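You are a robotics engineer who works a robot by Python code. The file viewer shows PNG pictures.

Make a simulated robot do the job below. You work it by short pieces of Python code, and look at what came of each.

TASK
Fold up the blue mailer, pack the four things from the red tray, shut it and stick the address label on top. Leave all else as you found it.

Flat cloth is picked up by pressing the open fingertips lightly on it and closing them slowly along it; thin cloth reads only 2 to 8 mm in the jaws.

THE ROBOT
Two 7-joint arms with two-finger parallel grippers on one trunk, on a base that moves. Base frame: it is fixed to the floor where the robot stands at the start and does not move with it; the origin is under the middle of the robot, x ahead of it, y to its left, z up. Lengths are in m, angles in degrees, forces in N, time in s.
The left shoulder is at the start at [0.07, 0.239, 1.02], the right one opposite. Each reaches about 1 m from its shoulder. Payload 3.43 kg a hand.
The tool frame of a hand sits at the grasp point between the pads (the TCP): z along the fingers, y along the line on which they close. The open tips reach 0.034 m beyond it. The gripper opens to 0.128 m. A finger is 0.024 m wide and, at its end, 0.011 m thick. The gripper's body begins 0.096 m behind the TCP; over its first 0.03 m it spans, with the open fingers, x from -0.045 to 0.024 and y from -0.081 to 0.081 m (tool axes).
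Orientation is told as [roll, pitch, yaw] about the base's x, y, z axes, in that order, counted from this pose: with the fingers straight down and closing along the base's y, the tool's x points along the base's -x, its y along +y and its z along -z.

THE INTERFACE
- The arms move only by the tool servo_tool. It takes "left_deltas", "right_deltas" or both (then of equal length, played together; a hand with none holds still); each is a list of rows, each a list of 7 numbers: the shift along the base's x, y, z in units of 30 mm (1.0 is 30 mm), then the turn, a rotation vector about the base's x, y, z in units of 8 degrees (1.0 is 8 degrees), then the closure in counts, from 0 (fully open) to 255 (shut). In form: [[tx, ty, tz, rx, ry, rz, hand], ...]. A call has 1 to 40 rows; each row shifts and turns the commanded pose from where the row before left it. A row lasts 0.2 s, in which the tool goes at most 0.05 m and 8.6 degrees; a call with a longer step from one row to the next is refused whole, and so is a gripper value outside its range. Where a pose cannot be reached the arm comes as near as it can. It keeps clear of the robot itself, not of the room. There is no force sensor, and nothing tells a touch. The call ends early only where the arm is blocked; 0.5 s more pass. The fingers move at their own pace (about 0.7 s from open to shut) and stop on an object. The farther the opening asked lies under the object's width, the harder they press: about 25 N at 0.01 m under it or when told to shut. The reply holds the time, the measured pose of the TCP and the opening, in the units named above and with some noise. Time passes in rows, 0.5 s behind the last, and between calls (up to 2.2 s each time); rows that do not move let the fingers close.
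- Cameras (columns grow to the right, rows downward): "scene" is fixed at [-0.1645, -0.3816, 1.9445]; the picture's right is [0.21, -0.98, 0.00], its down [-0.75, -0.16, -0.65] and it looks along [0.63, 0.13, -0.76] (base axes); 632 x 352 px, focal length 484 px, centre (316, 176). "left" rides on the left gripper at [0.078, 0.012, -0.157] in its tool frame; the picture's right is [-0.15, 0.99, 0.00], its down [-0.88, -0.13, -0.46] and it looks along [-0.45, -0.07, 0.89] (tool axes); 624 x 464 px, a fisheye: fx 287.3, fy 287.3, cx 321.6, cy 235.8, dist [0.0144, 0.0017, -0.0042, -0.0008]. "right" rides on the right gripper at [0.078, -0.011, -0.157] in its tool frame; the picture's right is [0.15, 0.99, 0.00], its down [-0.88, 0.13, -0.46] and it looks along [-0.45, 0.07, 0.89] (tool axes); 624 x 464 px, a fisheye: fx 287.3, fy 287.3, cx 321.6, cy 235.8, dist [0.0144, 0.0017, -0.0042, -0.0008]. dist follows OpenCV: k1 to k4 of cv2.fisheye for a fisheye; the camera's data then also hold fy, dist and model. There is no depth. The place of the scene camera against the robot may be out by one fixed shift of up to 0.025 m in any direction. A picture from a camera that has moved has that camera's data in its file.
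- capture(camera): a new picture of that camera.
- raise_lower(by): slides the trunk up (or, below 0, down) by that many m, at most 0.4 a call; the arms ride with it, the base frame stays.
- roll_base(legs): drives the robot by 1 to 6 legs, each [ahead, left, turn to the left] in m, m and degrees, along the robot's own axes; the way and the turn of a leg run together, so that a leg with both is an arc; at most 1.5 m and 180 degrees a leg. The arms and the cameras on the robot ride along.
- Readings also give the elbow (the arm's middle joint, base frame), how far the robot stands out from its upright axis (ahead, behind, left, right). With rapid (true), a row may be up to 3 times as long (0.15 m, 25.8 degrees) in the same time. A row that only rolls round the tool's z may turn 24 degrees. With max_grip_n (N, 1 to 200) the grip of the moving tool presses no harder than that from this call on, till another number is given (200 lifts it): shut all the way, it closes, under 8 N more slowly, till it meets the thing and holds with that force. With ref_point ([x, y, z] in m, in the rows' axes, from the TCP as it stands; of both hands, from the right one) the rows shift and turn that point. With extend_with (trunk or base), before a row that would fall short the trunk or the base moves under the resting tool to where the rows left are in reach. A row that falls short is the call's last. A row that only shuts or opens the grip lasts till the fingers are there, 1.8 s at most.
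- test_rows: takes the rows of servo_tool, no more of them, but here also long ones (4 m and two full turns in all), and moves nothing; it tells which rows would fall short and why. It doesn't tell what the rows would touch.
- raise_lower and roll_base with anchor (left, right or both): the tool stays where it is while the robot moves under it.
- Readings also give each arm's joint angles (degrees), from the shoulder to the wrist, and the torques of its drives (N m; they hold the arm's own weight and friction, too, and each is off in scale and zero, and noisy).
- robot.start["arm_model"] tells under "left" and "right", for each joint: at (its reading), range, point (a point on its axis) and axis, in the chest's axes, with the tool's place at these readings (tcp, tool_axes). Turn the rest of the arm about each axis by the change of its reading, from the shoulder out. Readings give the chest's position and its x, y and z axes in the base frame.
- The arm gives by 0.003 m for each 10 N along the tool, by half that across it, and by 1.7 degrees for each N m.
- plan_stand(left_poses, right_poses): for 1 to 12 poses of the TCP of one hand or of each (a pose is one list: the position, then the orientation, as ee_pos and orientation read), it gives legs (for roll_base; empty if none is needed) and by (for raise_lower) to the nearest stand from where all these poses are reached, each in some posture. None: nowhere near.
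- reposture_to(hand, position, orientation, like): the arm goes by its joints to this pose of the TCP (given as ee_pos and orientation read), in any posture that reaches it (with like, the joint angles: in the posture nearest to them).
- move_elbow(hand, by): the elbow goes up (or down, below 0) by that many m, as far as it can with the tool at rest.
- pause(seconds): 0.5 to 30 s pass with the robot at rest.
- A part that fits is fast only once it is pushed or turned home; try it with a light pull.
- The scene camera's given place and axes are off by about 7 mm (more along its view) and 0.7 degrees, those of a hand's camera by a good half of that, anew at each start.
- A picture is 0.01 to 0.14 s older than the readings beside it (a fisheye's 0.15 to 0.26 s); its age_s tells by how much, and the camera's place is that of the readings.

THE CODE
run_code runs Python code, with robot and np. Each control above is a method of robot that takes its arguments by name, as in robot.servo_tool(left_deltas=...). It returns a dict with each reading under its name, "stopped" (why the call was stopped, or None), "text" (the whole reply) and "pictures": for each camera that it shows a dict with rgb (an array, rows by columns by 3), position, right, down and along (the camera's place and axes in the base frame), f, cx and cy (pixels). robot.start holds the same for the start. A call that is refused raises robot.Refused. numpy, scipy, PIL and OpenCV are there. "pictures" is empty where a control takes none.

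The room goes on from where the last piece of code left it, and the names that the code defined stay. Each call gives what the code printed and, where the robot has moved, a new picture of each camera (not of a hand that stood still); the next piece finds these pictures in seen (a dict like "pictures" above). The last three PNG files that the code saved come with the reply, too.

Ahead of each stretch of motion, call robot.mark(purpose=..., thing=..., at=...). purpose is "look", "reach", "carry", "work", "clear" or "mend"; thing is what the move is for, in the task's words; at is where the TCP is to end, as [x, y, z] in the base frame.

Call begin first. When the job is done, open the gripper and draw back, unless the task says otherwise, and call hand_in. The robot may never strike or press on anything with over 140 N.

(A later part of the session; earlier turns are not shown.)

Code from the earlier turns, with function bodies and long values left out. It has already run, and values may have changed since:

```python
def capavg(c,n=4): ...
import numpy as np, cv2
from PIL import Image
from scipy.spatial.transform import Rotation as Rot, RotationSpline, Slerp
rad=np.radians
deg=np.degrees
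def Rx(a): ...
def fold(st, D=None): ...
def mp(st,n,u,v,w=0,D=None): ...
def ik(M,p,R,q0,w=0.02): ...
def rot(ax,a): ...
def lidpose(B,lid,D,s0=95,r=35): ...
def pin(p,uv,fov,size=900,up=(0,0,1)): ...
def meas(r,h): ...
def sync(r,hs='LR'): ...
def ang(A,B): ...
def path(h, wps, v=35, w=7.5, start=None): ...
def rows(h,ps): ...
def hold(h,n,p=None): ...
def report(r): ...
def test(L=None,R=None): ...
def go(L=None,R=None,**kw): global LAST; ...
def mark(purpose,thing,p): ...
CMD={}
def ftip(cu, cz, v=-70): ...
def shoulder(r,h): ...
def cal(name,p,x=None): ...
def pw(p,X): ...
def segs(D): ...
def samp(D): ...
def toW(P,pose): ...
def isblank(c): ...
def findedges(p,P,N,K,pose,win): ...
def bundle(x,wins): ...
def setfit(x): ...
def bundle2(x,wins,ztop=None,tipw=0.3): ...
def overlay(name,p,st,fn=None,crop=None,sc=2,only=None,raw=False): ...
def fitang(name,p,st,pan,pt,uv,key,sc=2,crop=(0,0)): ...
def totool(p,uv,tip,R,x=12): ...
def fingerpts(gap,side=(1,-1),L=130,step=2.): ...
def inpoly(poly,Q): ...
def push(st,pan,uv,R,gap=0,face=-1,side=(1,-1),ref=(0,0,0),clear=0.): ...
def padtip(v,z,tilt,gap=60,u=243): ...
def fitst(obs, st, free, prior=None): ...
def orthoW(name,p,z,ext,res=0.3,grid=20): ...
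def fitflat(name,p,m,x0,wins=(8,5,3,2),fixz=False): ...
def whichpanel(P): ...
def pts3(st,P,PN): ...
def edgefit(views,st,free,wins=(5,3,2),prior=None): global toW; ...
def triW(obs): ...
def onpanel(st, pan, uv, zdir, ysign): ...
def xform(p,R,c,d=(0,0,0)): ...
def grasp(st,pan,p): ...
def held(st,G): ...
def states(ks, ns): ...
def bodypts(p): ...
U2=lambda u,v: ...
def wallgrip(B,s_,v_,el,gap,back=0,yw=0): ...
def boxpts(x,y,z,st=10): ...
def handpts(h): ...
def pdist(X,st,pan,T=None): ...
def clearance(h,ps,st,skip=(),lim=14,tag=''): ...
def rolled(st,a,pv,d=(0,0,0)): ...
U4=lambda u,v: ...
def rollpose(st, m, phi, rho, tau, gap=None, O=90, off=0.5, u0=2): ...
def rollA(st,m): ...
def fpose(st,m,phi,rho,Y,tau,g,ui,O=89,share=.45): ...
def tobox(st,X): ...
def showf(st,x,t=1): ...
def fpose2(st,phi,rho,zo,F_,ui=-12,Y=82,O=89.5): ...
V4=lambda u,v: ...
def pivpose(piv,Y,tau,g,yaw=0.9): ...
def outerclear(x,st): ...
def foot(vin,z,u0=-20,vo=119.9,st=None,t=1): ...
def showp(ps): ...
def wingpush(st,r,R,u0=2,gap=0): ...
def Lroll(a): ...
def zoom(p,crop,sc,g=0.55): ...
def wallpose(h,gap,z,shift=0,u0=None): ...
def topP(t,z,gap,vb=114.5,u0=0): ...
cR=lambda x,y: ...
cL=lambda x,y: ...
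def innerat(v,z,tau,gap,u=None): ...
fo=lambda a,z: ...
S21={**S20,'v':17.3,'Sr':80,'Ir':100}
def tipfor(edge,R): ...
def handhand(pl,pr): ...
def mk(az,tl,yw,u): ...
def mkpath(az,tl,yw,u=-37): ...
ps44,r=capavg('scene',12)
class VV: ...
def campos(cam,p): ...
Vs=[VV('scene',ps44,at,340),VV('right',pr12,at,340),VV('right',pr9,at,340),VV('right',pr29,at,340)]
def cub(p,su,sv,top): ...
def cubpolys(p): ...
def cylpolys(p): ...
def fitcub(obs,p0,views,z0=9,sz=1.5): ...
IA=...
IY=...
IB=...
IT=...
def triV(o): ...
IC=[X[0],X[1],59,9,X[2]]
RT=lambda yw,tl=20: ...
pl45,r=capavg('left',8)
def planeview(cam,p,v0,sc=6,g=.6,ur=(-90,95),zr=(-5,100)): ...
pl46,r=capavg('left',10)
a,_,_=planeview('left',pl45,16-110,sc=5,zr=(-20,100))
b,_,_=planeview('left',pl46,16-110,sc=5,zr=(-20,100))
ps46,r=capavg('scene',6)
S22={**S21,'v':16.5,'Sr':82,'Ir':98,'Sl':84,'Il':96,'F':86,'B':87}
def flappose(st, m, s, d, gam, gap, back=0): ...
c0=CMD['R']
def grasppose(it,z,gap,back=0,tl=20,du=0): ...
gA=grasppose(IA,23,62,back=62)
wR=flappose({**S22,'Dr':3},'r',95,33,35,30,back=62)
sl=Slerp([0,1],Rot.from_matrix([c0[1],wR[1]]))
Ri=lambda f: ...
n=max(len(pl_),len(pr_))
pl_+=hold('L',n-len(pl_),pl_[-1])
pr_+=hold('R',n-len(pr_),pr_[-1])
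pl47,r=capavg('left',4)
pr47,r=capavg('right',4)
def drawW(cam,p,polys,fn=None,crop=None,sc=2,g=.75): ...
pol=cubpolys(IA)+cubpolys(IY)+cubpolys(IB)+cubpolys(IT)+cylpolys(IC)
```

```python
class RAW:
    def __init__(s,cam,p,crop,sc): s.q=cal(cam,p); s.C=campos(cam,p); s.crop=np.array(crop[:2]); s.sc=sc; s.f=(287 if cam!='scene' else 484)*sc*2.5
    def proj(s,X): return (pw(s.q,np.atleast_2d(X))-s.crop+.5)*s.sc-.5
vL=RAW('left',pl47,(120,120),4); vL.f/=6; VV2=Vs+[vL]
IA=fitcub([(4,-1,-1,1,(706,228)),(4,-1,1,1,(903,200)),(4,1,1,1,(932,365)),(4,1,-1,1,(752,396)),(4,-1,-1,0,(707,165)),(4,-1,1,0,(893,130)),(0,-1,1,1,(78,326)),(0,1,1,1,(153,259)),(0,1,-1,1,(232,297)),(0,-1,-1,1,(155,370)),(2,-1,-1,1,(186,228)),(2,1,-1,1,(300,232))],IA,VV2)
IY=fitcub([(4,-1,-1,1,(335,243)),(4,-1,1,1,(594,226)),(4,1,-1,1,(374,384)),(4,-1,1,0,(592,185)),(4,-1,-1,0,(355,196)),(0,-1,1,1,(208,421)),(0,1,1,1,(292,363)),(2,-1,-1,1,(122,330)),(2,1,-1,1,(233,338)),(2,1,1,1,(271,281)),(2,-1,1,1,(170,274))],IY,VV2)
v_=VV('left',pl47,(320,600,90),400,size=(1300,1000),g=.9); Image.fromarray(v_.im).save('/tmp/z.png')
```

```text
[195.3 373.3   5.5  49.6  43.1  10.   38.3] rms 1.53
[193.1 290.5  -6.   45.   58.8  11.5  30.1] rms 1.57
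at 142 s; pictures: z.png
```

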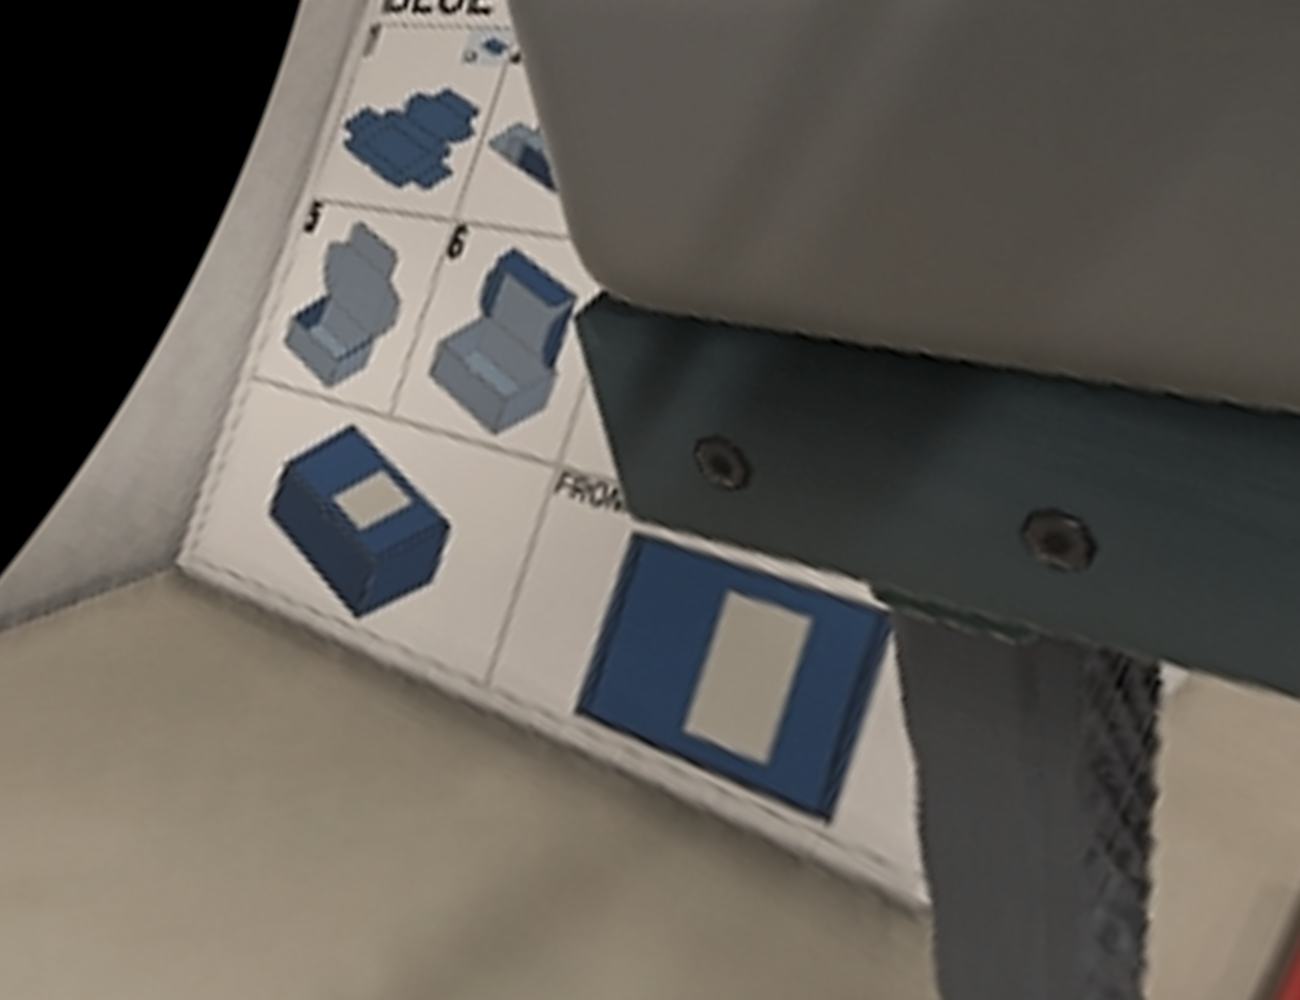

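```python
src=np.float32([(633,533),(892,612),(831,822),(577,711)]); dst=np.float32([(-119.7,77.8),(119.7,77.8),(119.7,-77.8),(-119.7,-77.8)])
H=cv2.getPerspectiveTransform(src,dst)
lab=cv2.perspectiveTransform(np.float32([[(731,591),(812,618),(768,766),(685,733)]]),H)[0]; print(np.round(lab,1),lab.mean(0))
A_=np.array([[2.2,0,1050],[0,-2.2,900],[0,0,1]])@H
w_=cv2.warpPerspective(v_.im,A_,(1500,1200),flags=cv2.INTER_CUBIC); Image.fromarray(w_).save('/tmp/z.png')
v2=VV('scene',ps44,(320,600,100),420,size=(1200,1100),g=1); Image.fromarray(v2.im).save('/tmp/z2.png')
```

```text
[[-12.7  56.6]
 [ 60.6  55.9]
 [ 60.6 -58.6]
 [-15.1 -59.9]] [23.3551 -1.5097]
at 142 s; pictures: z.png, z2.png
```

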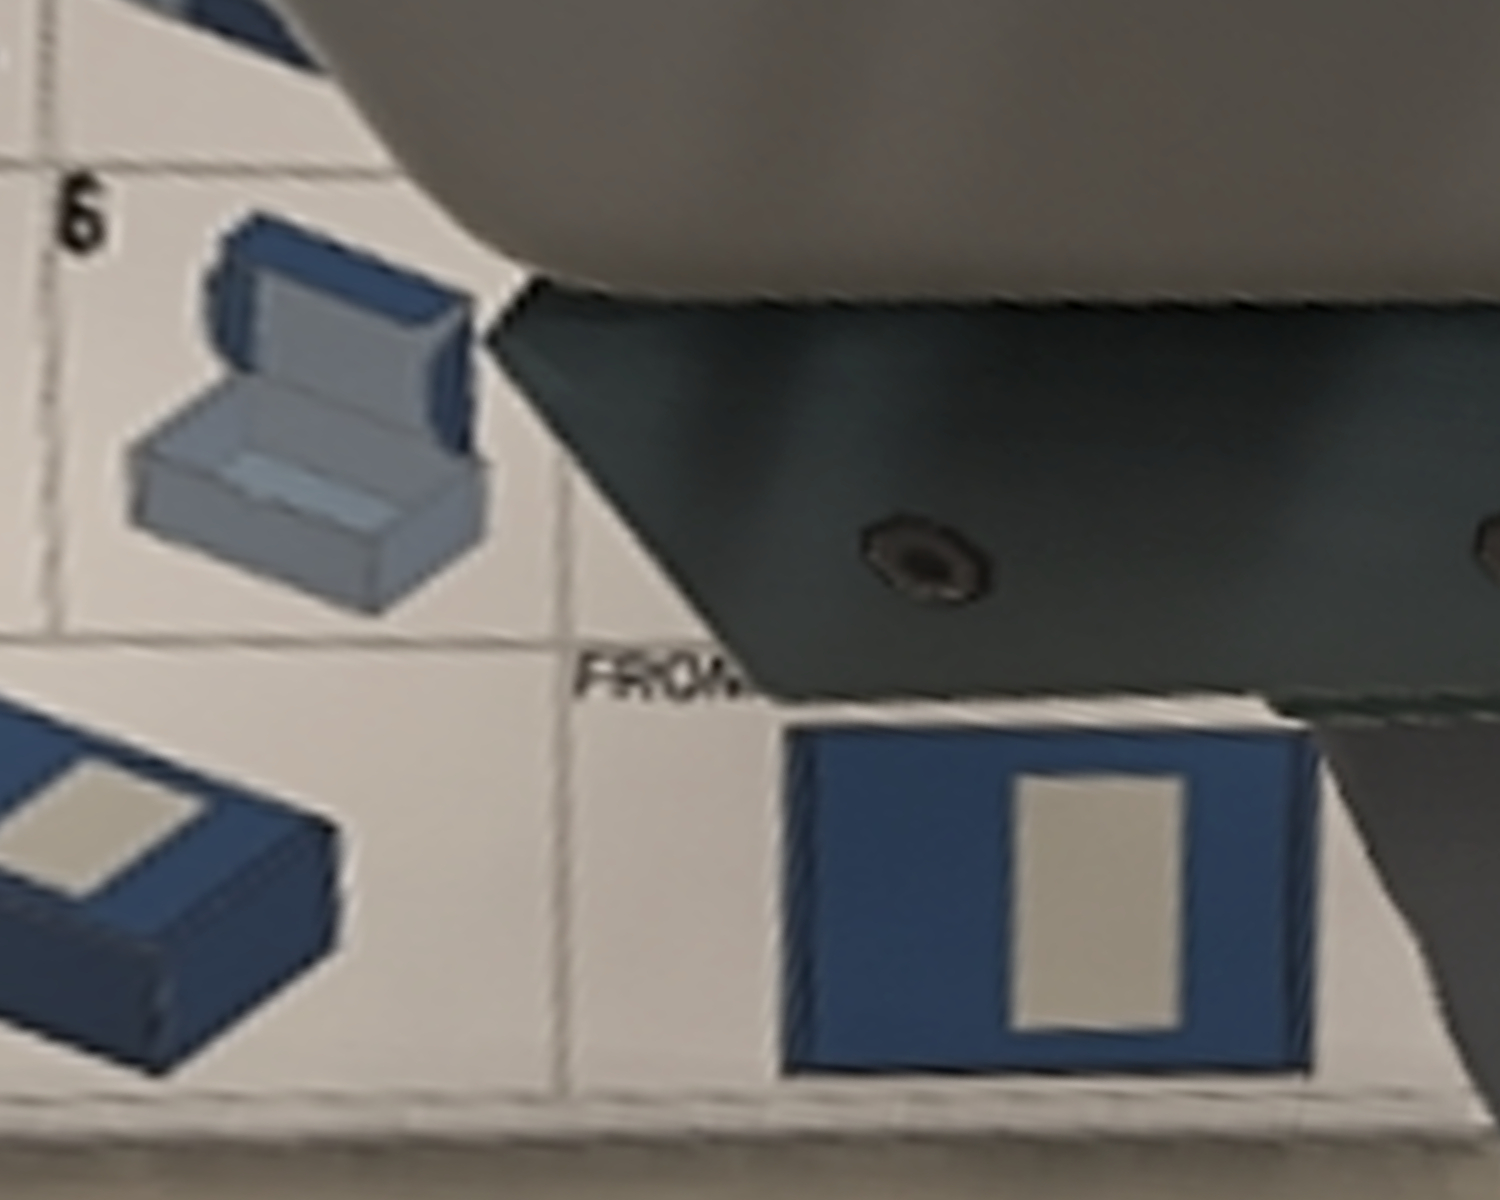

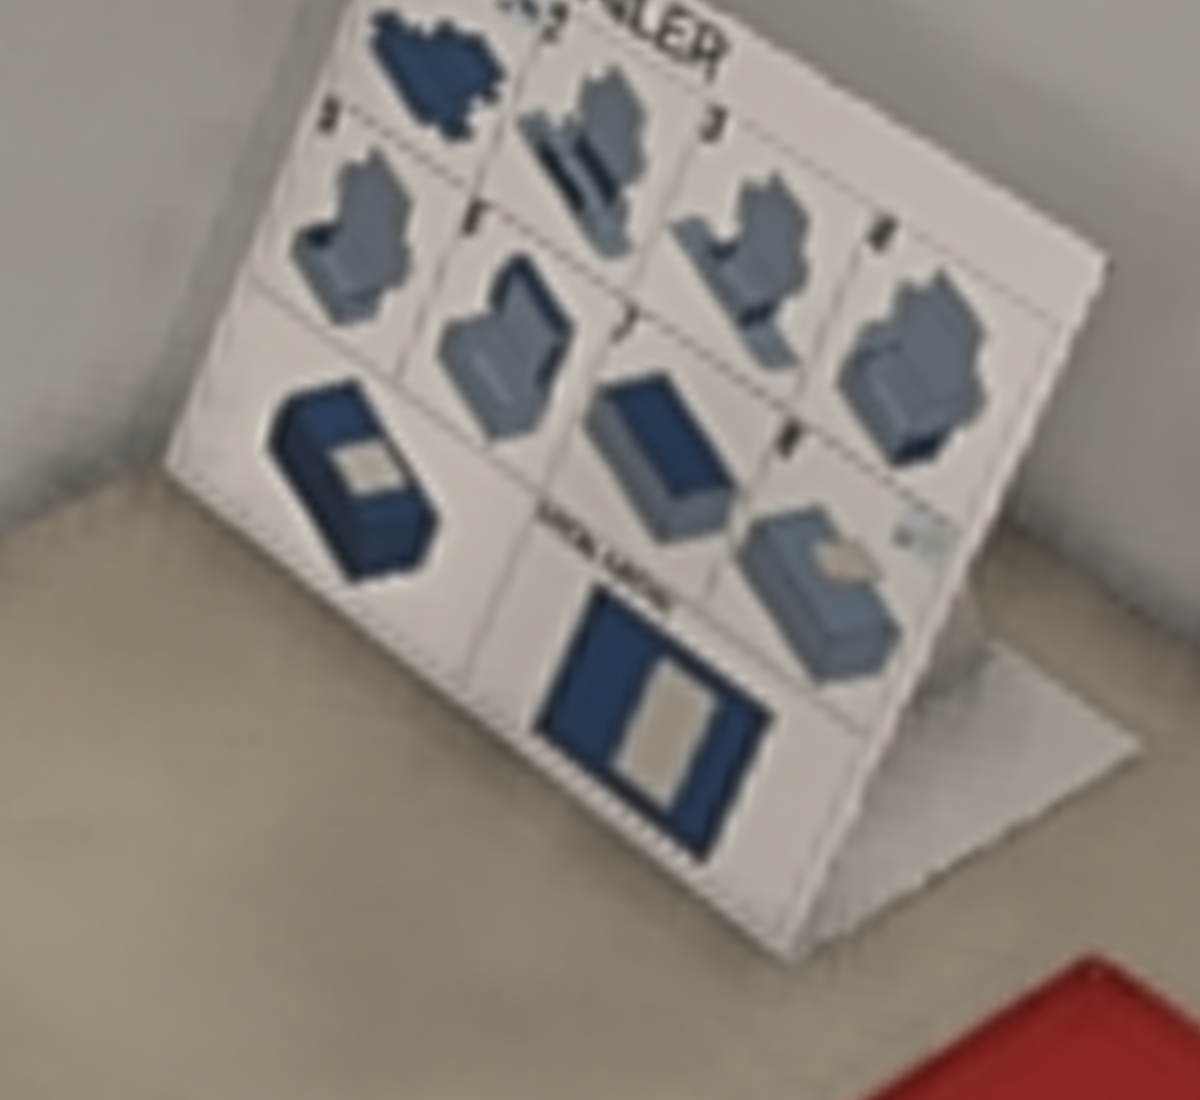

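```python
gA=grasppose(IA,22,60); gA=(gA[0]+[1,0.5,0],gA[1],60)
pl_=path('L',[gA+(3.5,)]); pl_+=[(gA[0],gA[1],30.)]
mark('reach','white box from the red tray',pl_[-1])
r=go(pl_,None,max_grip_n=14)
pl48,r=capavg('left',2)
drawW('left',pl48,cubpolys(IA)+cubpolys(IY)+cylpolys(IC)+cubpolys(IB),'/tmp/l.png',crop=(120,100,460,340),sc=4)
```

```text
t 144.4 stopped None
L tip [194.5 372.6  24.5] err [-1.8 -1.2  2.5] rot err [-0.2  0.1 -0.1] gap 41.2 q [  82   46 -107   84 -111   54 -127] tq [26.05, 0.88, 9.76, -1.59, -0.47, -0.23, -0.06]
R tip [ 101.6 -159.7  225.1] err [ 0.6 -1.5  0.7] rot err [-0.  -0.1 -0.1] gap 31.1 q [ 70  43 -60  89 -76  85 -42] tq [32.53, 4.62, 10.24, 3.19, 0.92, -0.76, -0.12]
at 144 s; pictures: scene, left, l.png
```

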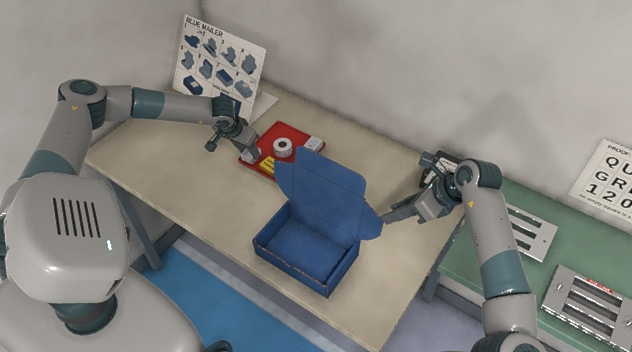

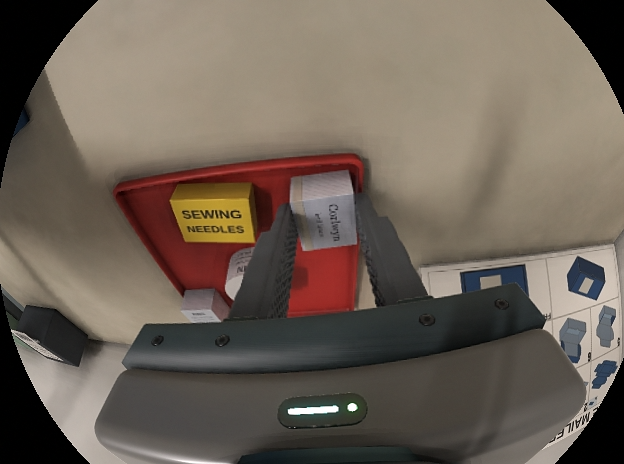

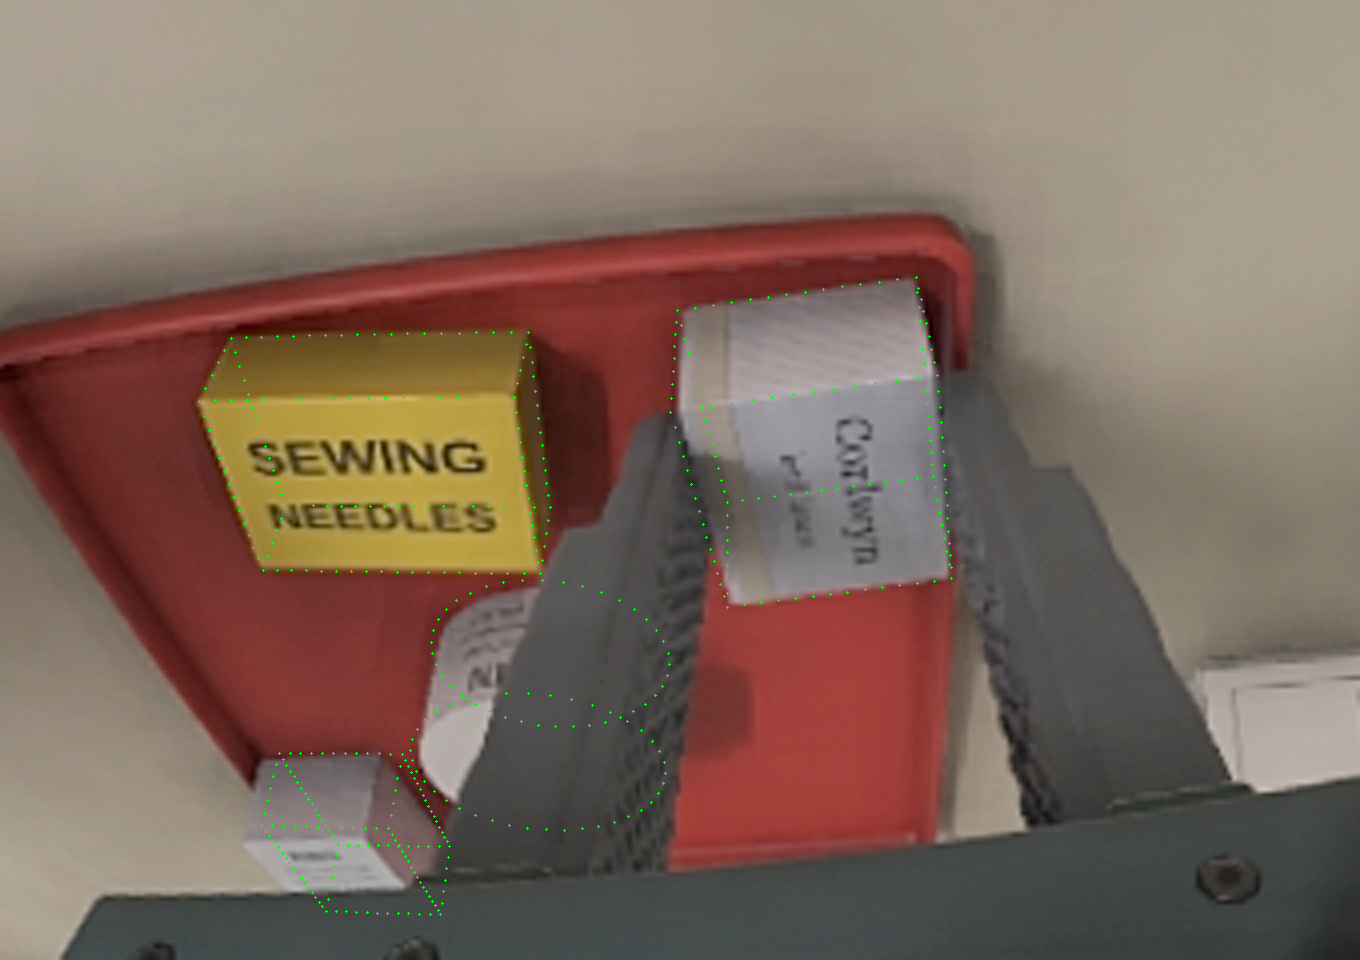

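```python
def itemclear(ps,half,below,st=None):
    st=st or S22; T=fold(st)[1]; P_=boxpts((-half[0],half[0]),(-half[1],half[1]),(-below,20),6); w={}
    for i,(t_,R,g) in enumerate(ps):
        for n in T:
            if n=='base': continue
            d=pdist(t_+P_,st,n,T)
            if d<15 and d<w.get(n,(99,))[0]: w[n]=(round(d),i)
    print('item',w)
def carry(spot,zp,via,start=None):
    g=CMD['L'][2]; c=CMD['L']; X=mp(S22,'base',*spot); yw=S22['yaw']; R1=RT(yw)
    y0=deg(np.arctan2(-c[1][0,1],c[1][1,1]))
    wp=[(c[0]+[-4,0,24],c[1],g,1.6)]+[(np.array(v_,float),RT(y0+(yw-y0)*(i+1)/len(via)),g) for i,v_ in enumerate(via)]
    wp+=[((min(X[0],12)-4,max(X[1]+28,95),118),R1,g),((X[0]-8,X[1]+3,84),R1,g),((X[0]-1,X[1],zp+17),R1,g,1.8),((X[0],X[1],zp),R1,g,2)]
    return path('L',wp,v=40)
pl_=carry((40,42),22.5,[(110,345,98),(12,250,120)])
showp(pl_); test(pl_,None); clearance('L',pl_,S22,lim=25); itemclear(pl_,(25,22),15)
```

```text
[194.7 373.8  35.9] z [ 0.34  0.03 -0.94] y [-0.1  1.   0. ] g 30.0
[188.1 372.9  52.9] z [ 0.34  0.03 -0.94] y [-0.09  1.    0.  ] g 30.0
[156.7 363.5  75.8] z [ 0.34  0.02 -0.94] y [-0.07  1.    0.  ] g 30.0
[117.4 348.6  95.3] z [ 0.34  0.02 -0.94] y [-0.05  1.    0.  ] g 30.0
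[ 84.2 330.3 105.3] z [ 0.34  0.01 -0.94] y [-0.04  1.    0.  ] g 30.0
[ 48.5 304.5 113.4] z [ 0.34  0.01 -0.94] y [-0.03  1.    0.  ] g 30.0
[ 20.7 274.  118.7] z [ 0.34  0.01 -0.94] y [-0.01  1.    0.  ] g 30.0
[ 11.5 241.8 120. ] z [ 0.34  0.   -0.94] y [-0.01  1.    0.  ] g 30.0
[  9.9 202.7 119.8] z [ 0.34  0.   -0.94] y [-0.01  1.    0.  ] g 30.0
[  8.8 159.4 119.4] z [ 0.34  0.   -0.94] y [-0.01  1.    0.  ] g 30.0
[  8.1 118.7 118.7] z [ 0.34  0.   -0.94] y [-0.01  1.    0.  ] g 30.0
[ 10.6  86.5 115.3] z [ 0.34  0.   -0.94] y [-0.01  1.    0.  ] g 30.0
[33.8 62.4 87. ] z [ 0.34  0.   -0.94] y [-0.01  1.    0.  ] g 30.0
[39.6 59.5 60. ] z [ 0.34  0.   -0.94] y [-0.01  1.    0.  ] g 30.0
[42.  58.7 38.9] z [ 0.34  0.   -0.94] y [-0.01  1.    0.  ] g 30.0
[42.7 58.7 27.6] z [ 0.34  0.   -0.94] y [-0.01  1.    0.  ] g 30.0
[43.  58.7 22.5] z [ 0.34  0.   -0.94] y [-0.01  1.    0.  ] g 30.0
17 rows: every row is in reach
 {('fing', 'base'): (10, 16), 'table': (13, 16), ('fing', 'B'): (25, 16)}
item {'B': (10, 16)}
at 144 s; pictures: scene
```

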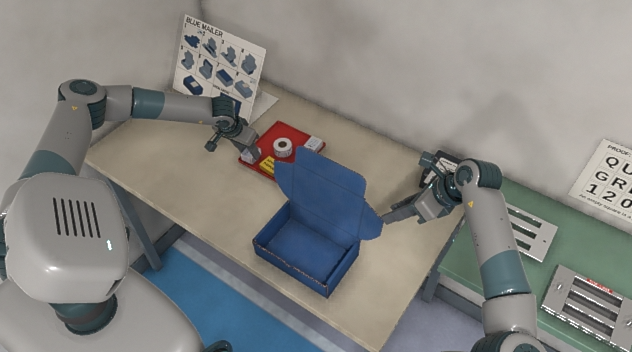

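```python
mark('carry','white box from the red tray',pl_[-1])
r=go(pl_,None)
pr49,r=capavg('right',3)
Image.fromarray(zoom(pr49,(180,20,380,220),5,.7)).save('/tmp/r.png')
```

```text
t 149.0 stopped None
L tip [39.9 57.7 25.6] err [-3.1 -1.1  3.1] rot err [-0.1 -0.1 -0. ] gap 41.1 q [  80   22 -107  111 -128   76  -82] tq [26.86, -1.57, 10.53, 0.9, -0.66, -0.05, -0.04]
R tip [ 101.7 -160.1  225.8] err [ 0.6 -1.8  1.4] rot err [ 0.1 -0.2 -0.1] gap 31.1 q [ 70  43 -60  89 -76  85 -42] tq [32.08, 4.2, 9.95, 2.38, 0.82, -0.68, -0.02]
at 149 s; pictures: scene, left, r.png
```

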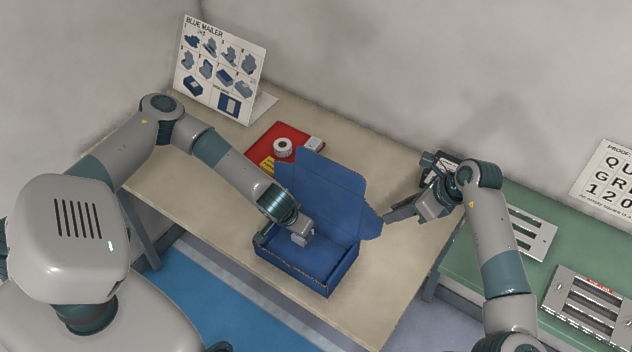

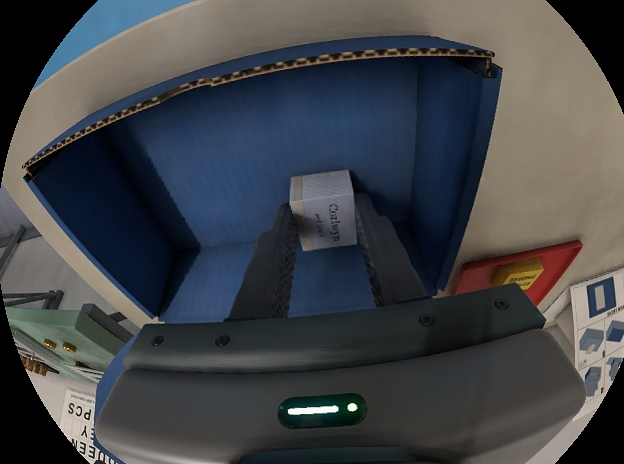

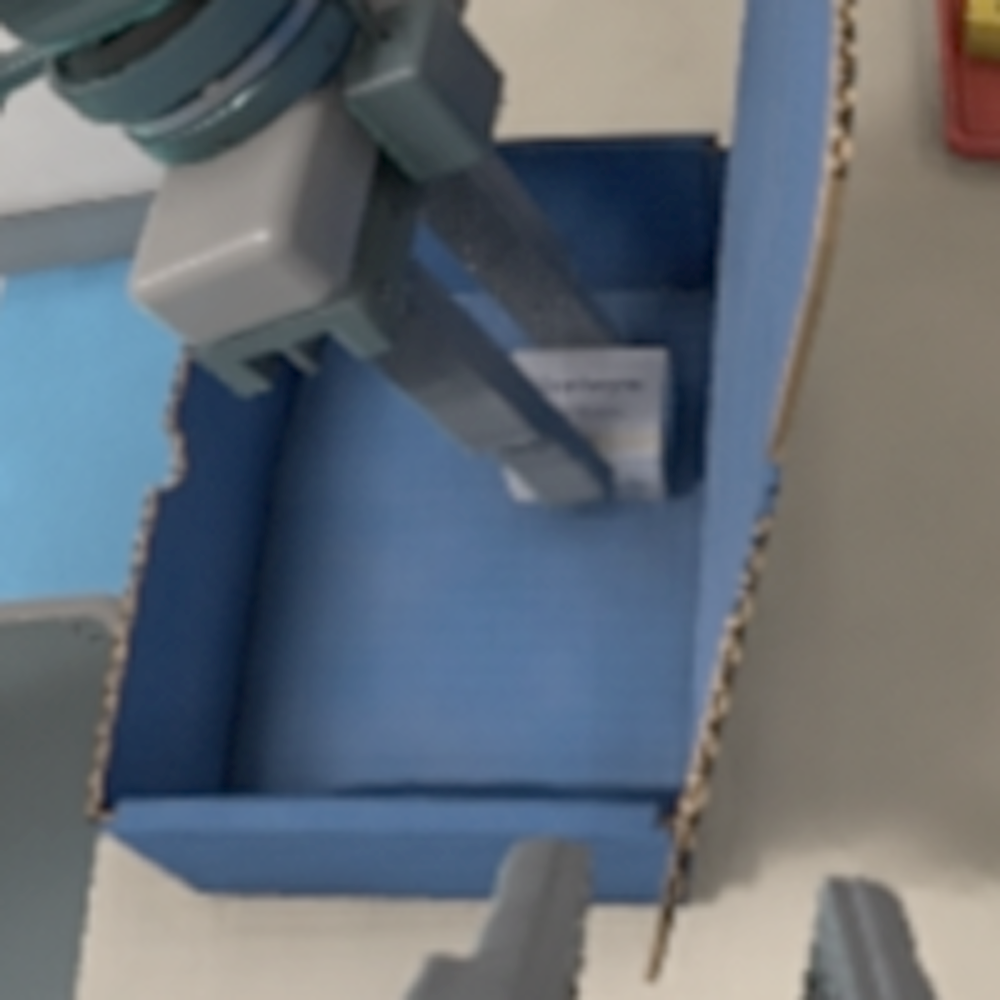

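```python
def release(open_,dz=-1.5):
    c=CMD['L']; return [(c[0]+[0,0,dz],c[1],c[2]),(c[0]+[0,0,dz],c[1],open_)]
def backto(g,start,via):
    X=start[0]; R1=start[1]; o=start[2]
    wp=[(X+[-5,1,30],R1,o,1.3),((min(X[0],12)-4,max(X[1]+15,70),112),R1,o),((8,190,116),R1,g[2])]+[(np.array(v_,float),g[1],g[2]) for v_ in via]+[g+(2.5,)]
    return path('L',wp,v=42,start=start)
gC=grasppose(IC,21,80,back=58,du=4)
rl=release(57); pl_=backto(gC,rl[-1],[(50,305,116),(170,312,104)])
test(rl+pl_,None); clearance('L',pl_,S22,lim=25); print(len(pl_))
mark('clear','white box from the red tray',rl[-1]); r=go(rl,None)
mark('reach','roll of twine from the red tray',pl_[-1]); r=go(pl_,None)
pl50,r=capavg('left',3)
drawW('left',pl50,cubpolys(IY)+cylpolys(IC)+cubpolys(IB),'/tmp/l.png',crop=(150,80,490,320),sc=4)
v_=VV('left',pl50,(330,520,90),260,size=(1100,900),g=.9); Image.fromarray(v_.im).save('/tmp/z.png')
```

```text
17 rows: every row is in reach
 {('fing', 'Sl'): (21, 2), ('fing', 'Il'): (21, 2)}
15
t 149.6 stopped None
L tip [41.  57.8 23.7] err [-2.  -0.9  2.7] rot err [ 0. -0. -0.] gap 56.9 q [  80   22 -108  111 -128   76  -82] tq [25.55, -2.32, 10.06, 0.49, -0.76, -0.02, -0.04]
R tip [ 101.7 -160.1  225.8] err [ 0.6 -1.8  1.4] rot err [ 0.1 -0.2 -0.1] gap 31.1 q [ 70  43 -60  89 -76  85 -42] tq [32.38, 4.77, 9.87, 2.56, 0.89, -0.71, -0.02]
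t 153.9 stopped None
L tip [255.2 305.4  78.3] err [-2.  -0.3  2.8] rot err [-0.3 -0.1 -0.1] gap 79.5 q [  85   36 -104   75 -104   58 -136] tq [29.0, -1.22, 10.61, -2.13, -0.45, -0.36, -0.04]
R tip [ 100.7 -158.7  227.5] err [-0.3 -0.5  3.1] rot err [-0.  -0.2 -0.2] gap 31.1 q [ 70  43 -60  89 -76  85 -42] tq [32.17, 5.58, 9.98, 2.88, 0.88, -0.72, -0.08]
at 154 s; pictures: scene, left, l.png, z.png
```

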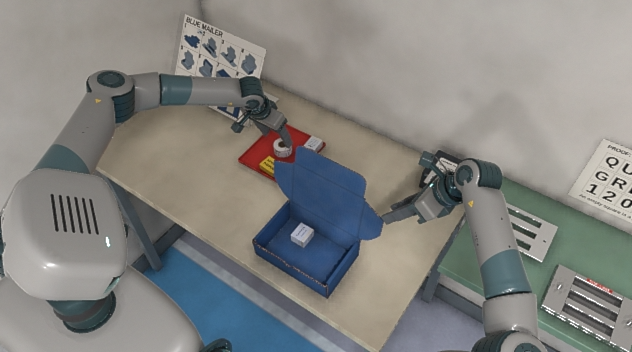

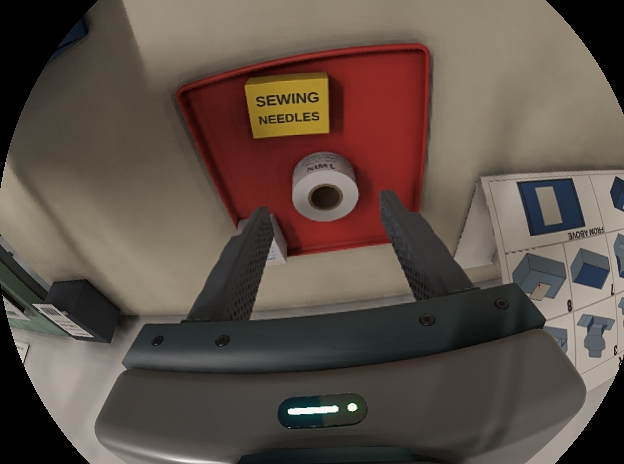

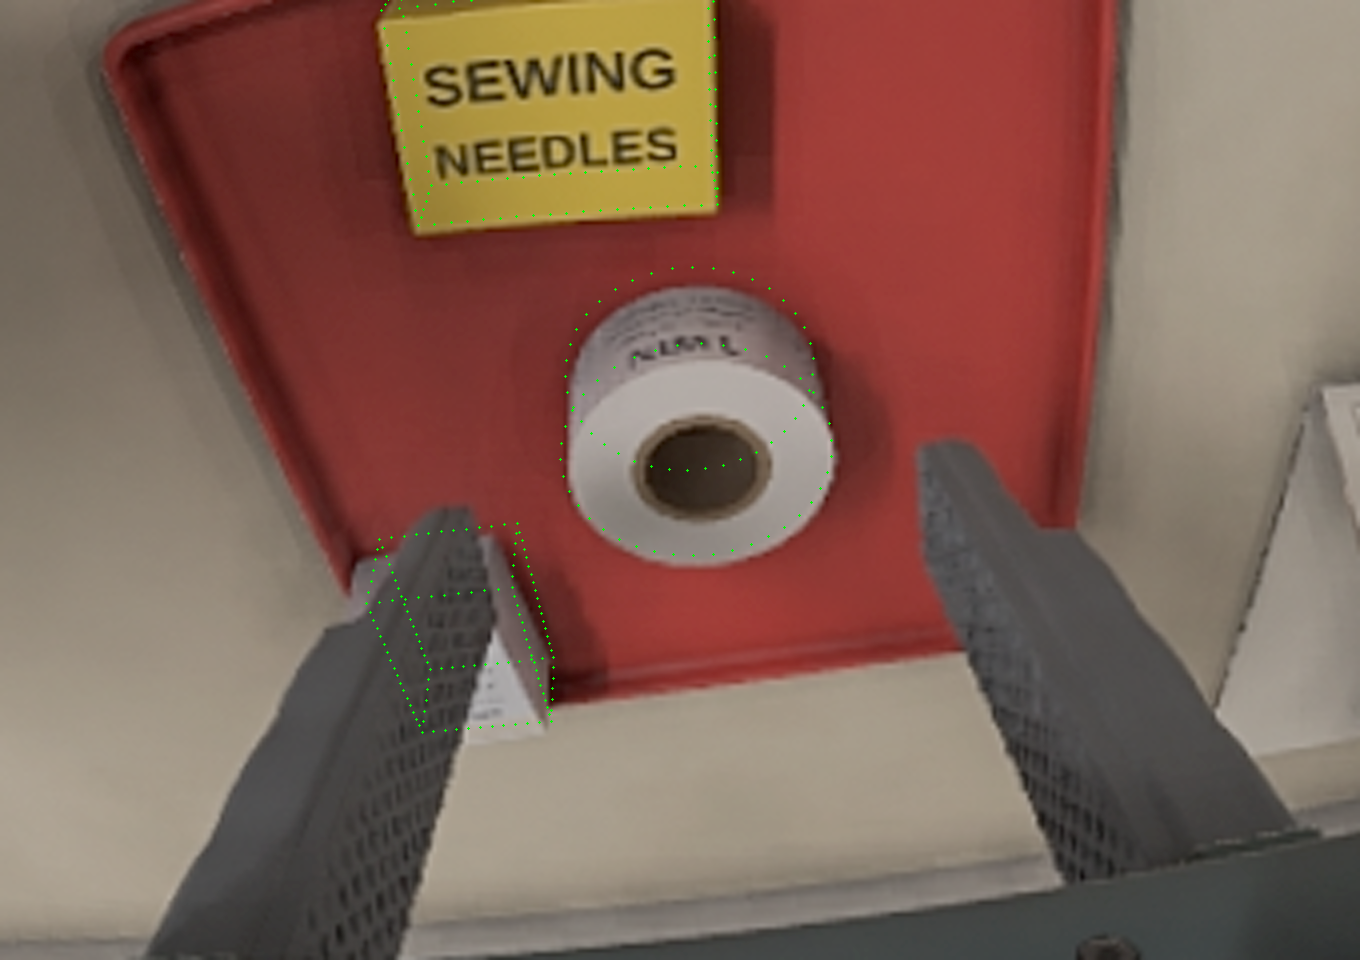

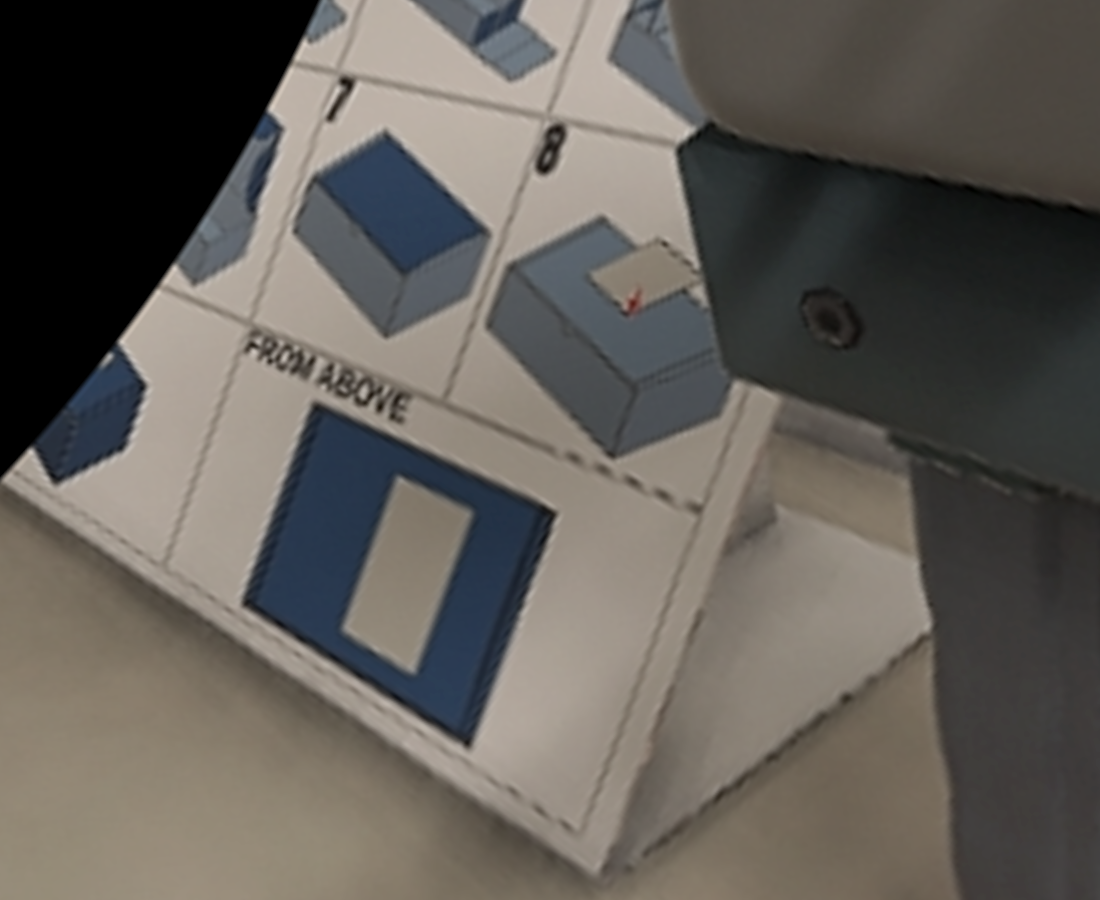

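```python
IC[0]=276; IC[1]=305.8
gC=grasppose(IC,20,78,du=4)
pl_=path('L',[gC+(3.5,)]); pl_+=[(gC[0],gC[1],46.)]
mark('reach','roll of twine from the red tray',pl_[-1])
r=go(pl_,None,max_grip_n=14)
pl51,r=capavg('left',2)
drawW('left',pl51,cubpolys(IY)+cylpolys(IC)+cubpolys(IB),'/tmp/l.png',crop=(150,80,490,320),sc=4)
pl_=carry((37,-40),20,[(170,318,85),(60,310,116),(10,235,120)])
test(pl_,None); clearance('L',pl_,S22,lim=25); itemclear(pl_,(30,30),15); print(len(pl_))
```

```text
t 157.1 stopped None
L tip [280.3 303.9  22.1] err [ 0.3 -1.9  2.1] rot err [ 0.   0.3 -0.2] gap 55.8 q [  80   31 -103   63 -103   53 -141] tq [31.72, 0.04, 9.84, -1.63, -0.45, -0.28, -0.08]
R tip [ 100.8 -158.9  227.4] err [-0.2 -0.6  3. ] rot err [-0.  -0.1 -0.1] gap 31.1 q [ 70  43 -60  89 -76  85 -42] tq [32.52, 4.87, 10.56, 2.8, 0.93, -0.77, -0.1]
20 rows: every row is in reach
 {('fing', 'base'): (8, 19), 'table': (10, 19)}
item {'B': (8, 18)}
20
at 157 s; pictures: scene, left, l.png
```

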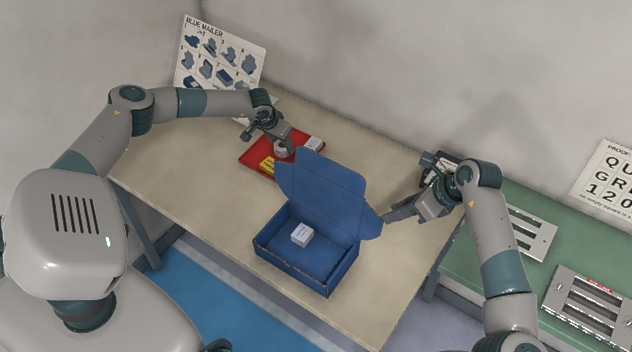

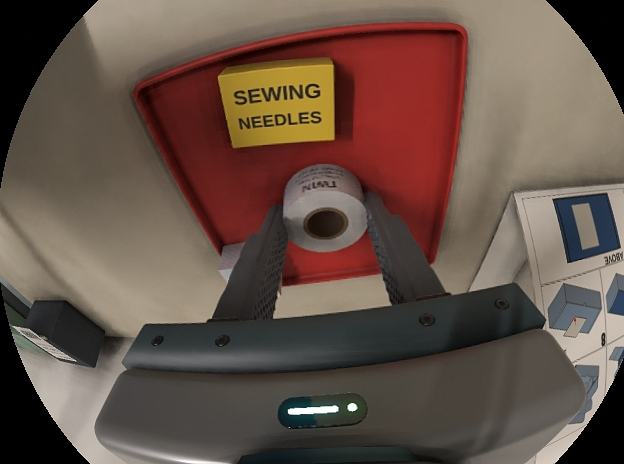

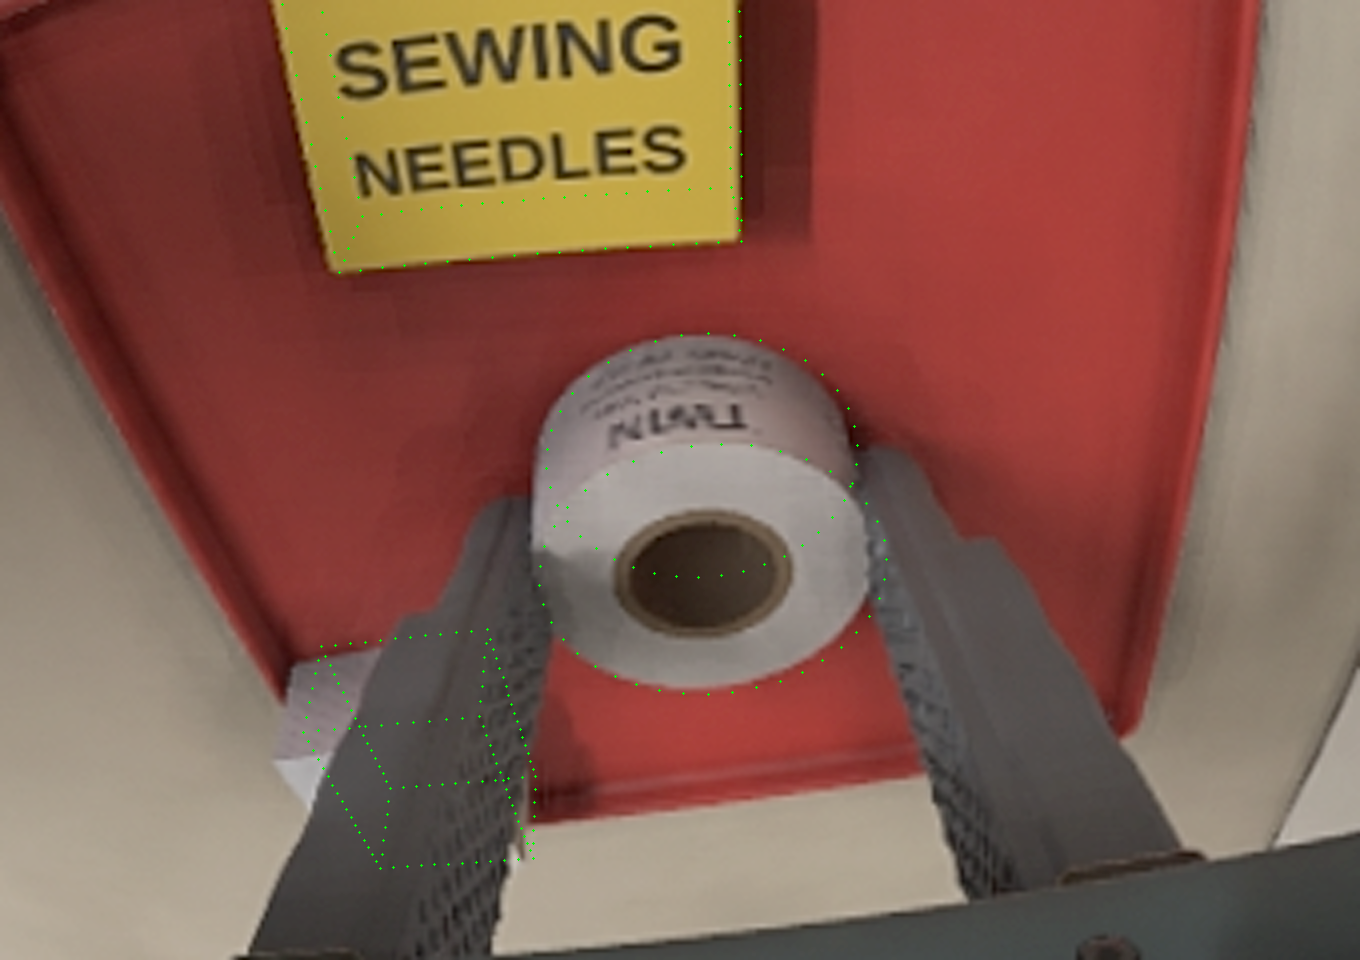

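```python
pl_=carry((43,-40),18.3,[(170,318,88),(60,310,116),(10,235,120)])
print(handhand(pl_,[CMD['R']]*len(pl_))[-6:])
mark('carry','roll of twine from the red tray',pl_[-1])
r=go(pl_,None)
pr52,r=capavg('right',3)
Image.fromarray(zoom(pr52,(180,20,380,220),5,.7)).save('/tmp/r.png')
```

```text
[91, 63, 63, 68, 70, 71]
t 161.6 stopped None
L tip [ 46.  -23.   21.3] err [-0.4  0.2  3. ] rot err [-0.2  0.1 -0.2] gap 55.8 q [  78   11 -106  102 -127   78  -81] tq [27.01, -2.76, 9.97, 0.11, -0.83, -0.06, -0.03]
R tip [ 100.1 -159.9  225.1] err [-1.  -1.7  0.7] rot err [ 0.1 -0.2 -0.2] gap 31.1 q [ 70  43 -60  89 -76  85 -42] tq [31.99, 3.82, 9.84, 2.12, 0.83, -0.72, -0.15]
at 162 s; pictures: scene, left, r.png
```

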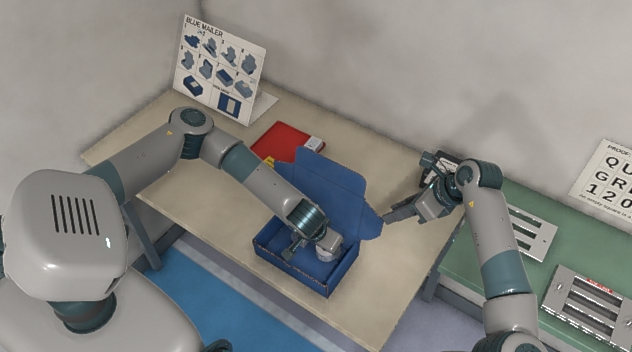

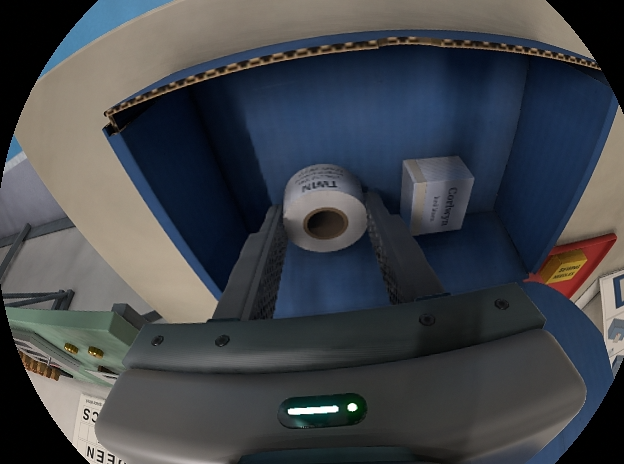

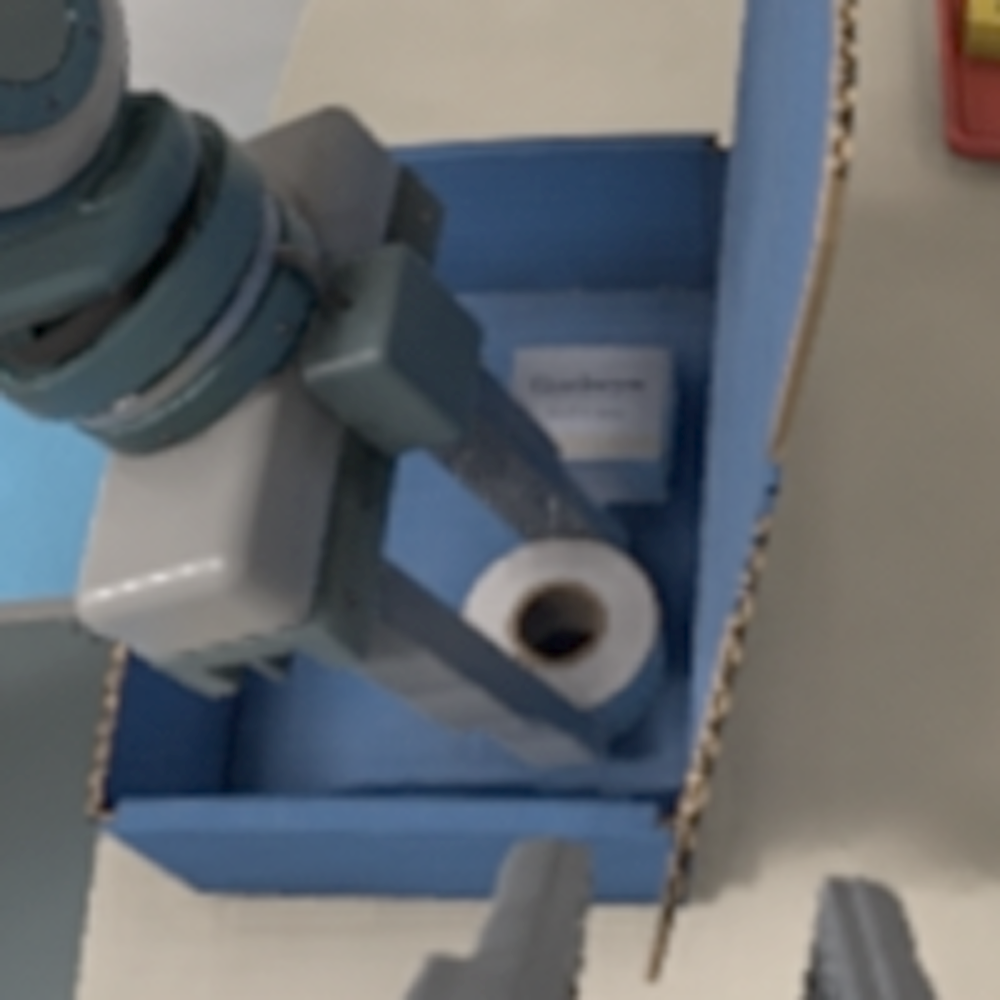

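```python
gY=grasppose(IY,16,80,back=58,du=3.5)
rl=release(72,-0.7)
X=rl[-1][0]; R1=rl[-1][1]
pl_=path('L',[(X+[-6,1,32],R1,72,1.3),((10,25,98),R1,74),((8,110,114),R1,78),((10,200,116),R1,80),((55,295,112),RT(-3),80),((130,298,98),gY[1],80),gY+(2,)],v=42,start=rl[-1])
test(rl+pl_,None); clearance('L',pl_,S22,lim=25); print(len(pl_))
mark('clear','roll of twine from the red tray',rl[-1]); r=go(rl,None)
mark('reach','yellow box from the red tray',pl_[-1]); r=go(pl_,None)
pl53,r=capavg('left',3)
drawW('left',pl53,cubpolys(IY)+cubpolys(IB),'/tmp/l.png',crop=(150,100,490,340),sc=4)
```

```text
16 rows: every row is in reach
 {('fing', 'Br'): (25, 0), ('fing', 'Sr'): (20, 0), ('fing', 'Ir'): (20, 0), ('fing', 'Ol'): (24, 4), ('fing', 'Sl'): (22, 4), ('fing', 'Il'): (22, 4)}
14
t 162.3 stopped None
L tip [ 45.6 -23.8  20.5] err [-0.8 -0.6  2.9] rot err [-0.2  0.1 -0.2] gap 71.4 q [  78   11 -106  102 -127   78  -81] tq [26.13, -3.27, 10.41, 0.64, -0.75, 0.02, 0.02]
R tip [ 100.3 -159.8  224.8] err [-0.8 -1.6  0.4] rot err [ 0.1 -0.2 -0.1] gap 31.1 q [ 70  43 -60  89 -76  85 -42] tq [32.72, 5.75, 10.3, 2.67, 0.94, -0.71, -0.07]
t 165.9 stopped None
L tip [174.  294.   72.1] err [-2.8  1.4  1.5] rot err [-0.1  0.  -0. ] gap 79.6 q [  86   44 -106   94 -111   58 -129] tq [25.93, -1.21, 11.13, -1.07, -0.58, -0.26, -0.06]
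R tip [ 100.9 -160.5  226.1] err [-0.1 -2.2  1.7] rot err [-0.  -0.2 -0.2] gap 31.1 q [ 70  43 -60  89 -76  85 -42] tq [31.92, 4.38, 9.77, 2.77, 0.85, -0.67, -0.09]
at 166 s; pictures: scene, left, l.png
```

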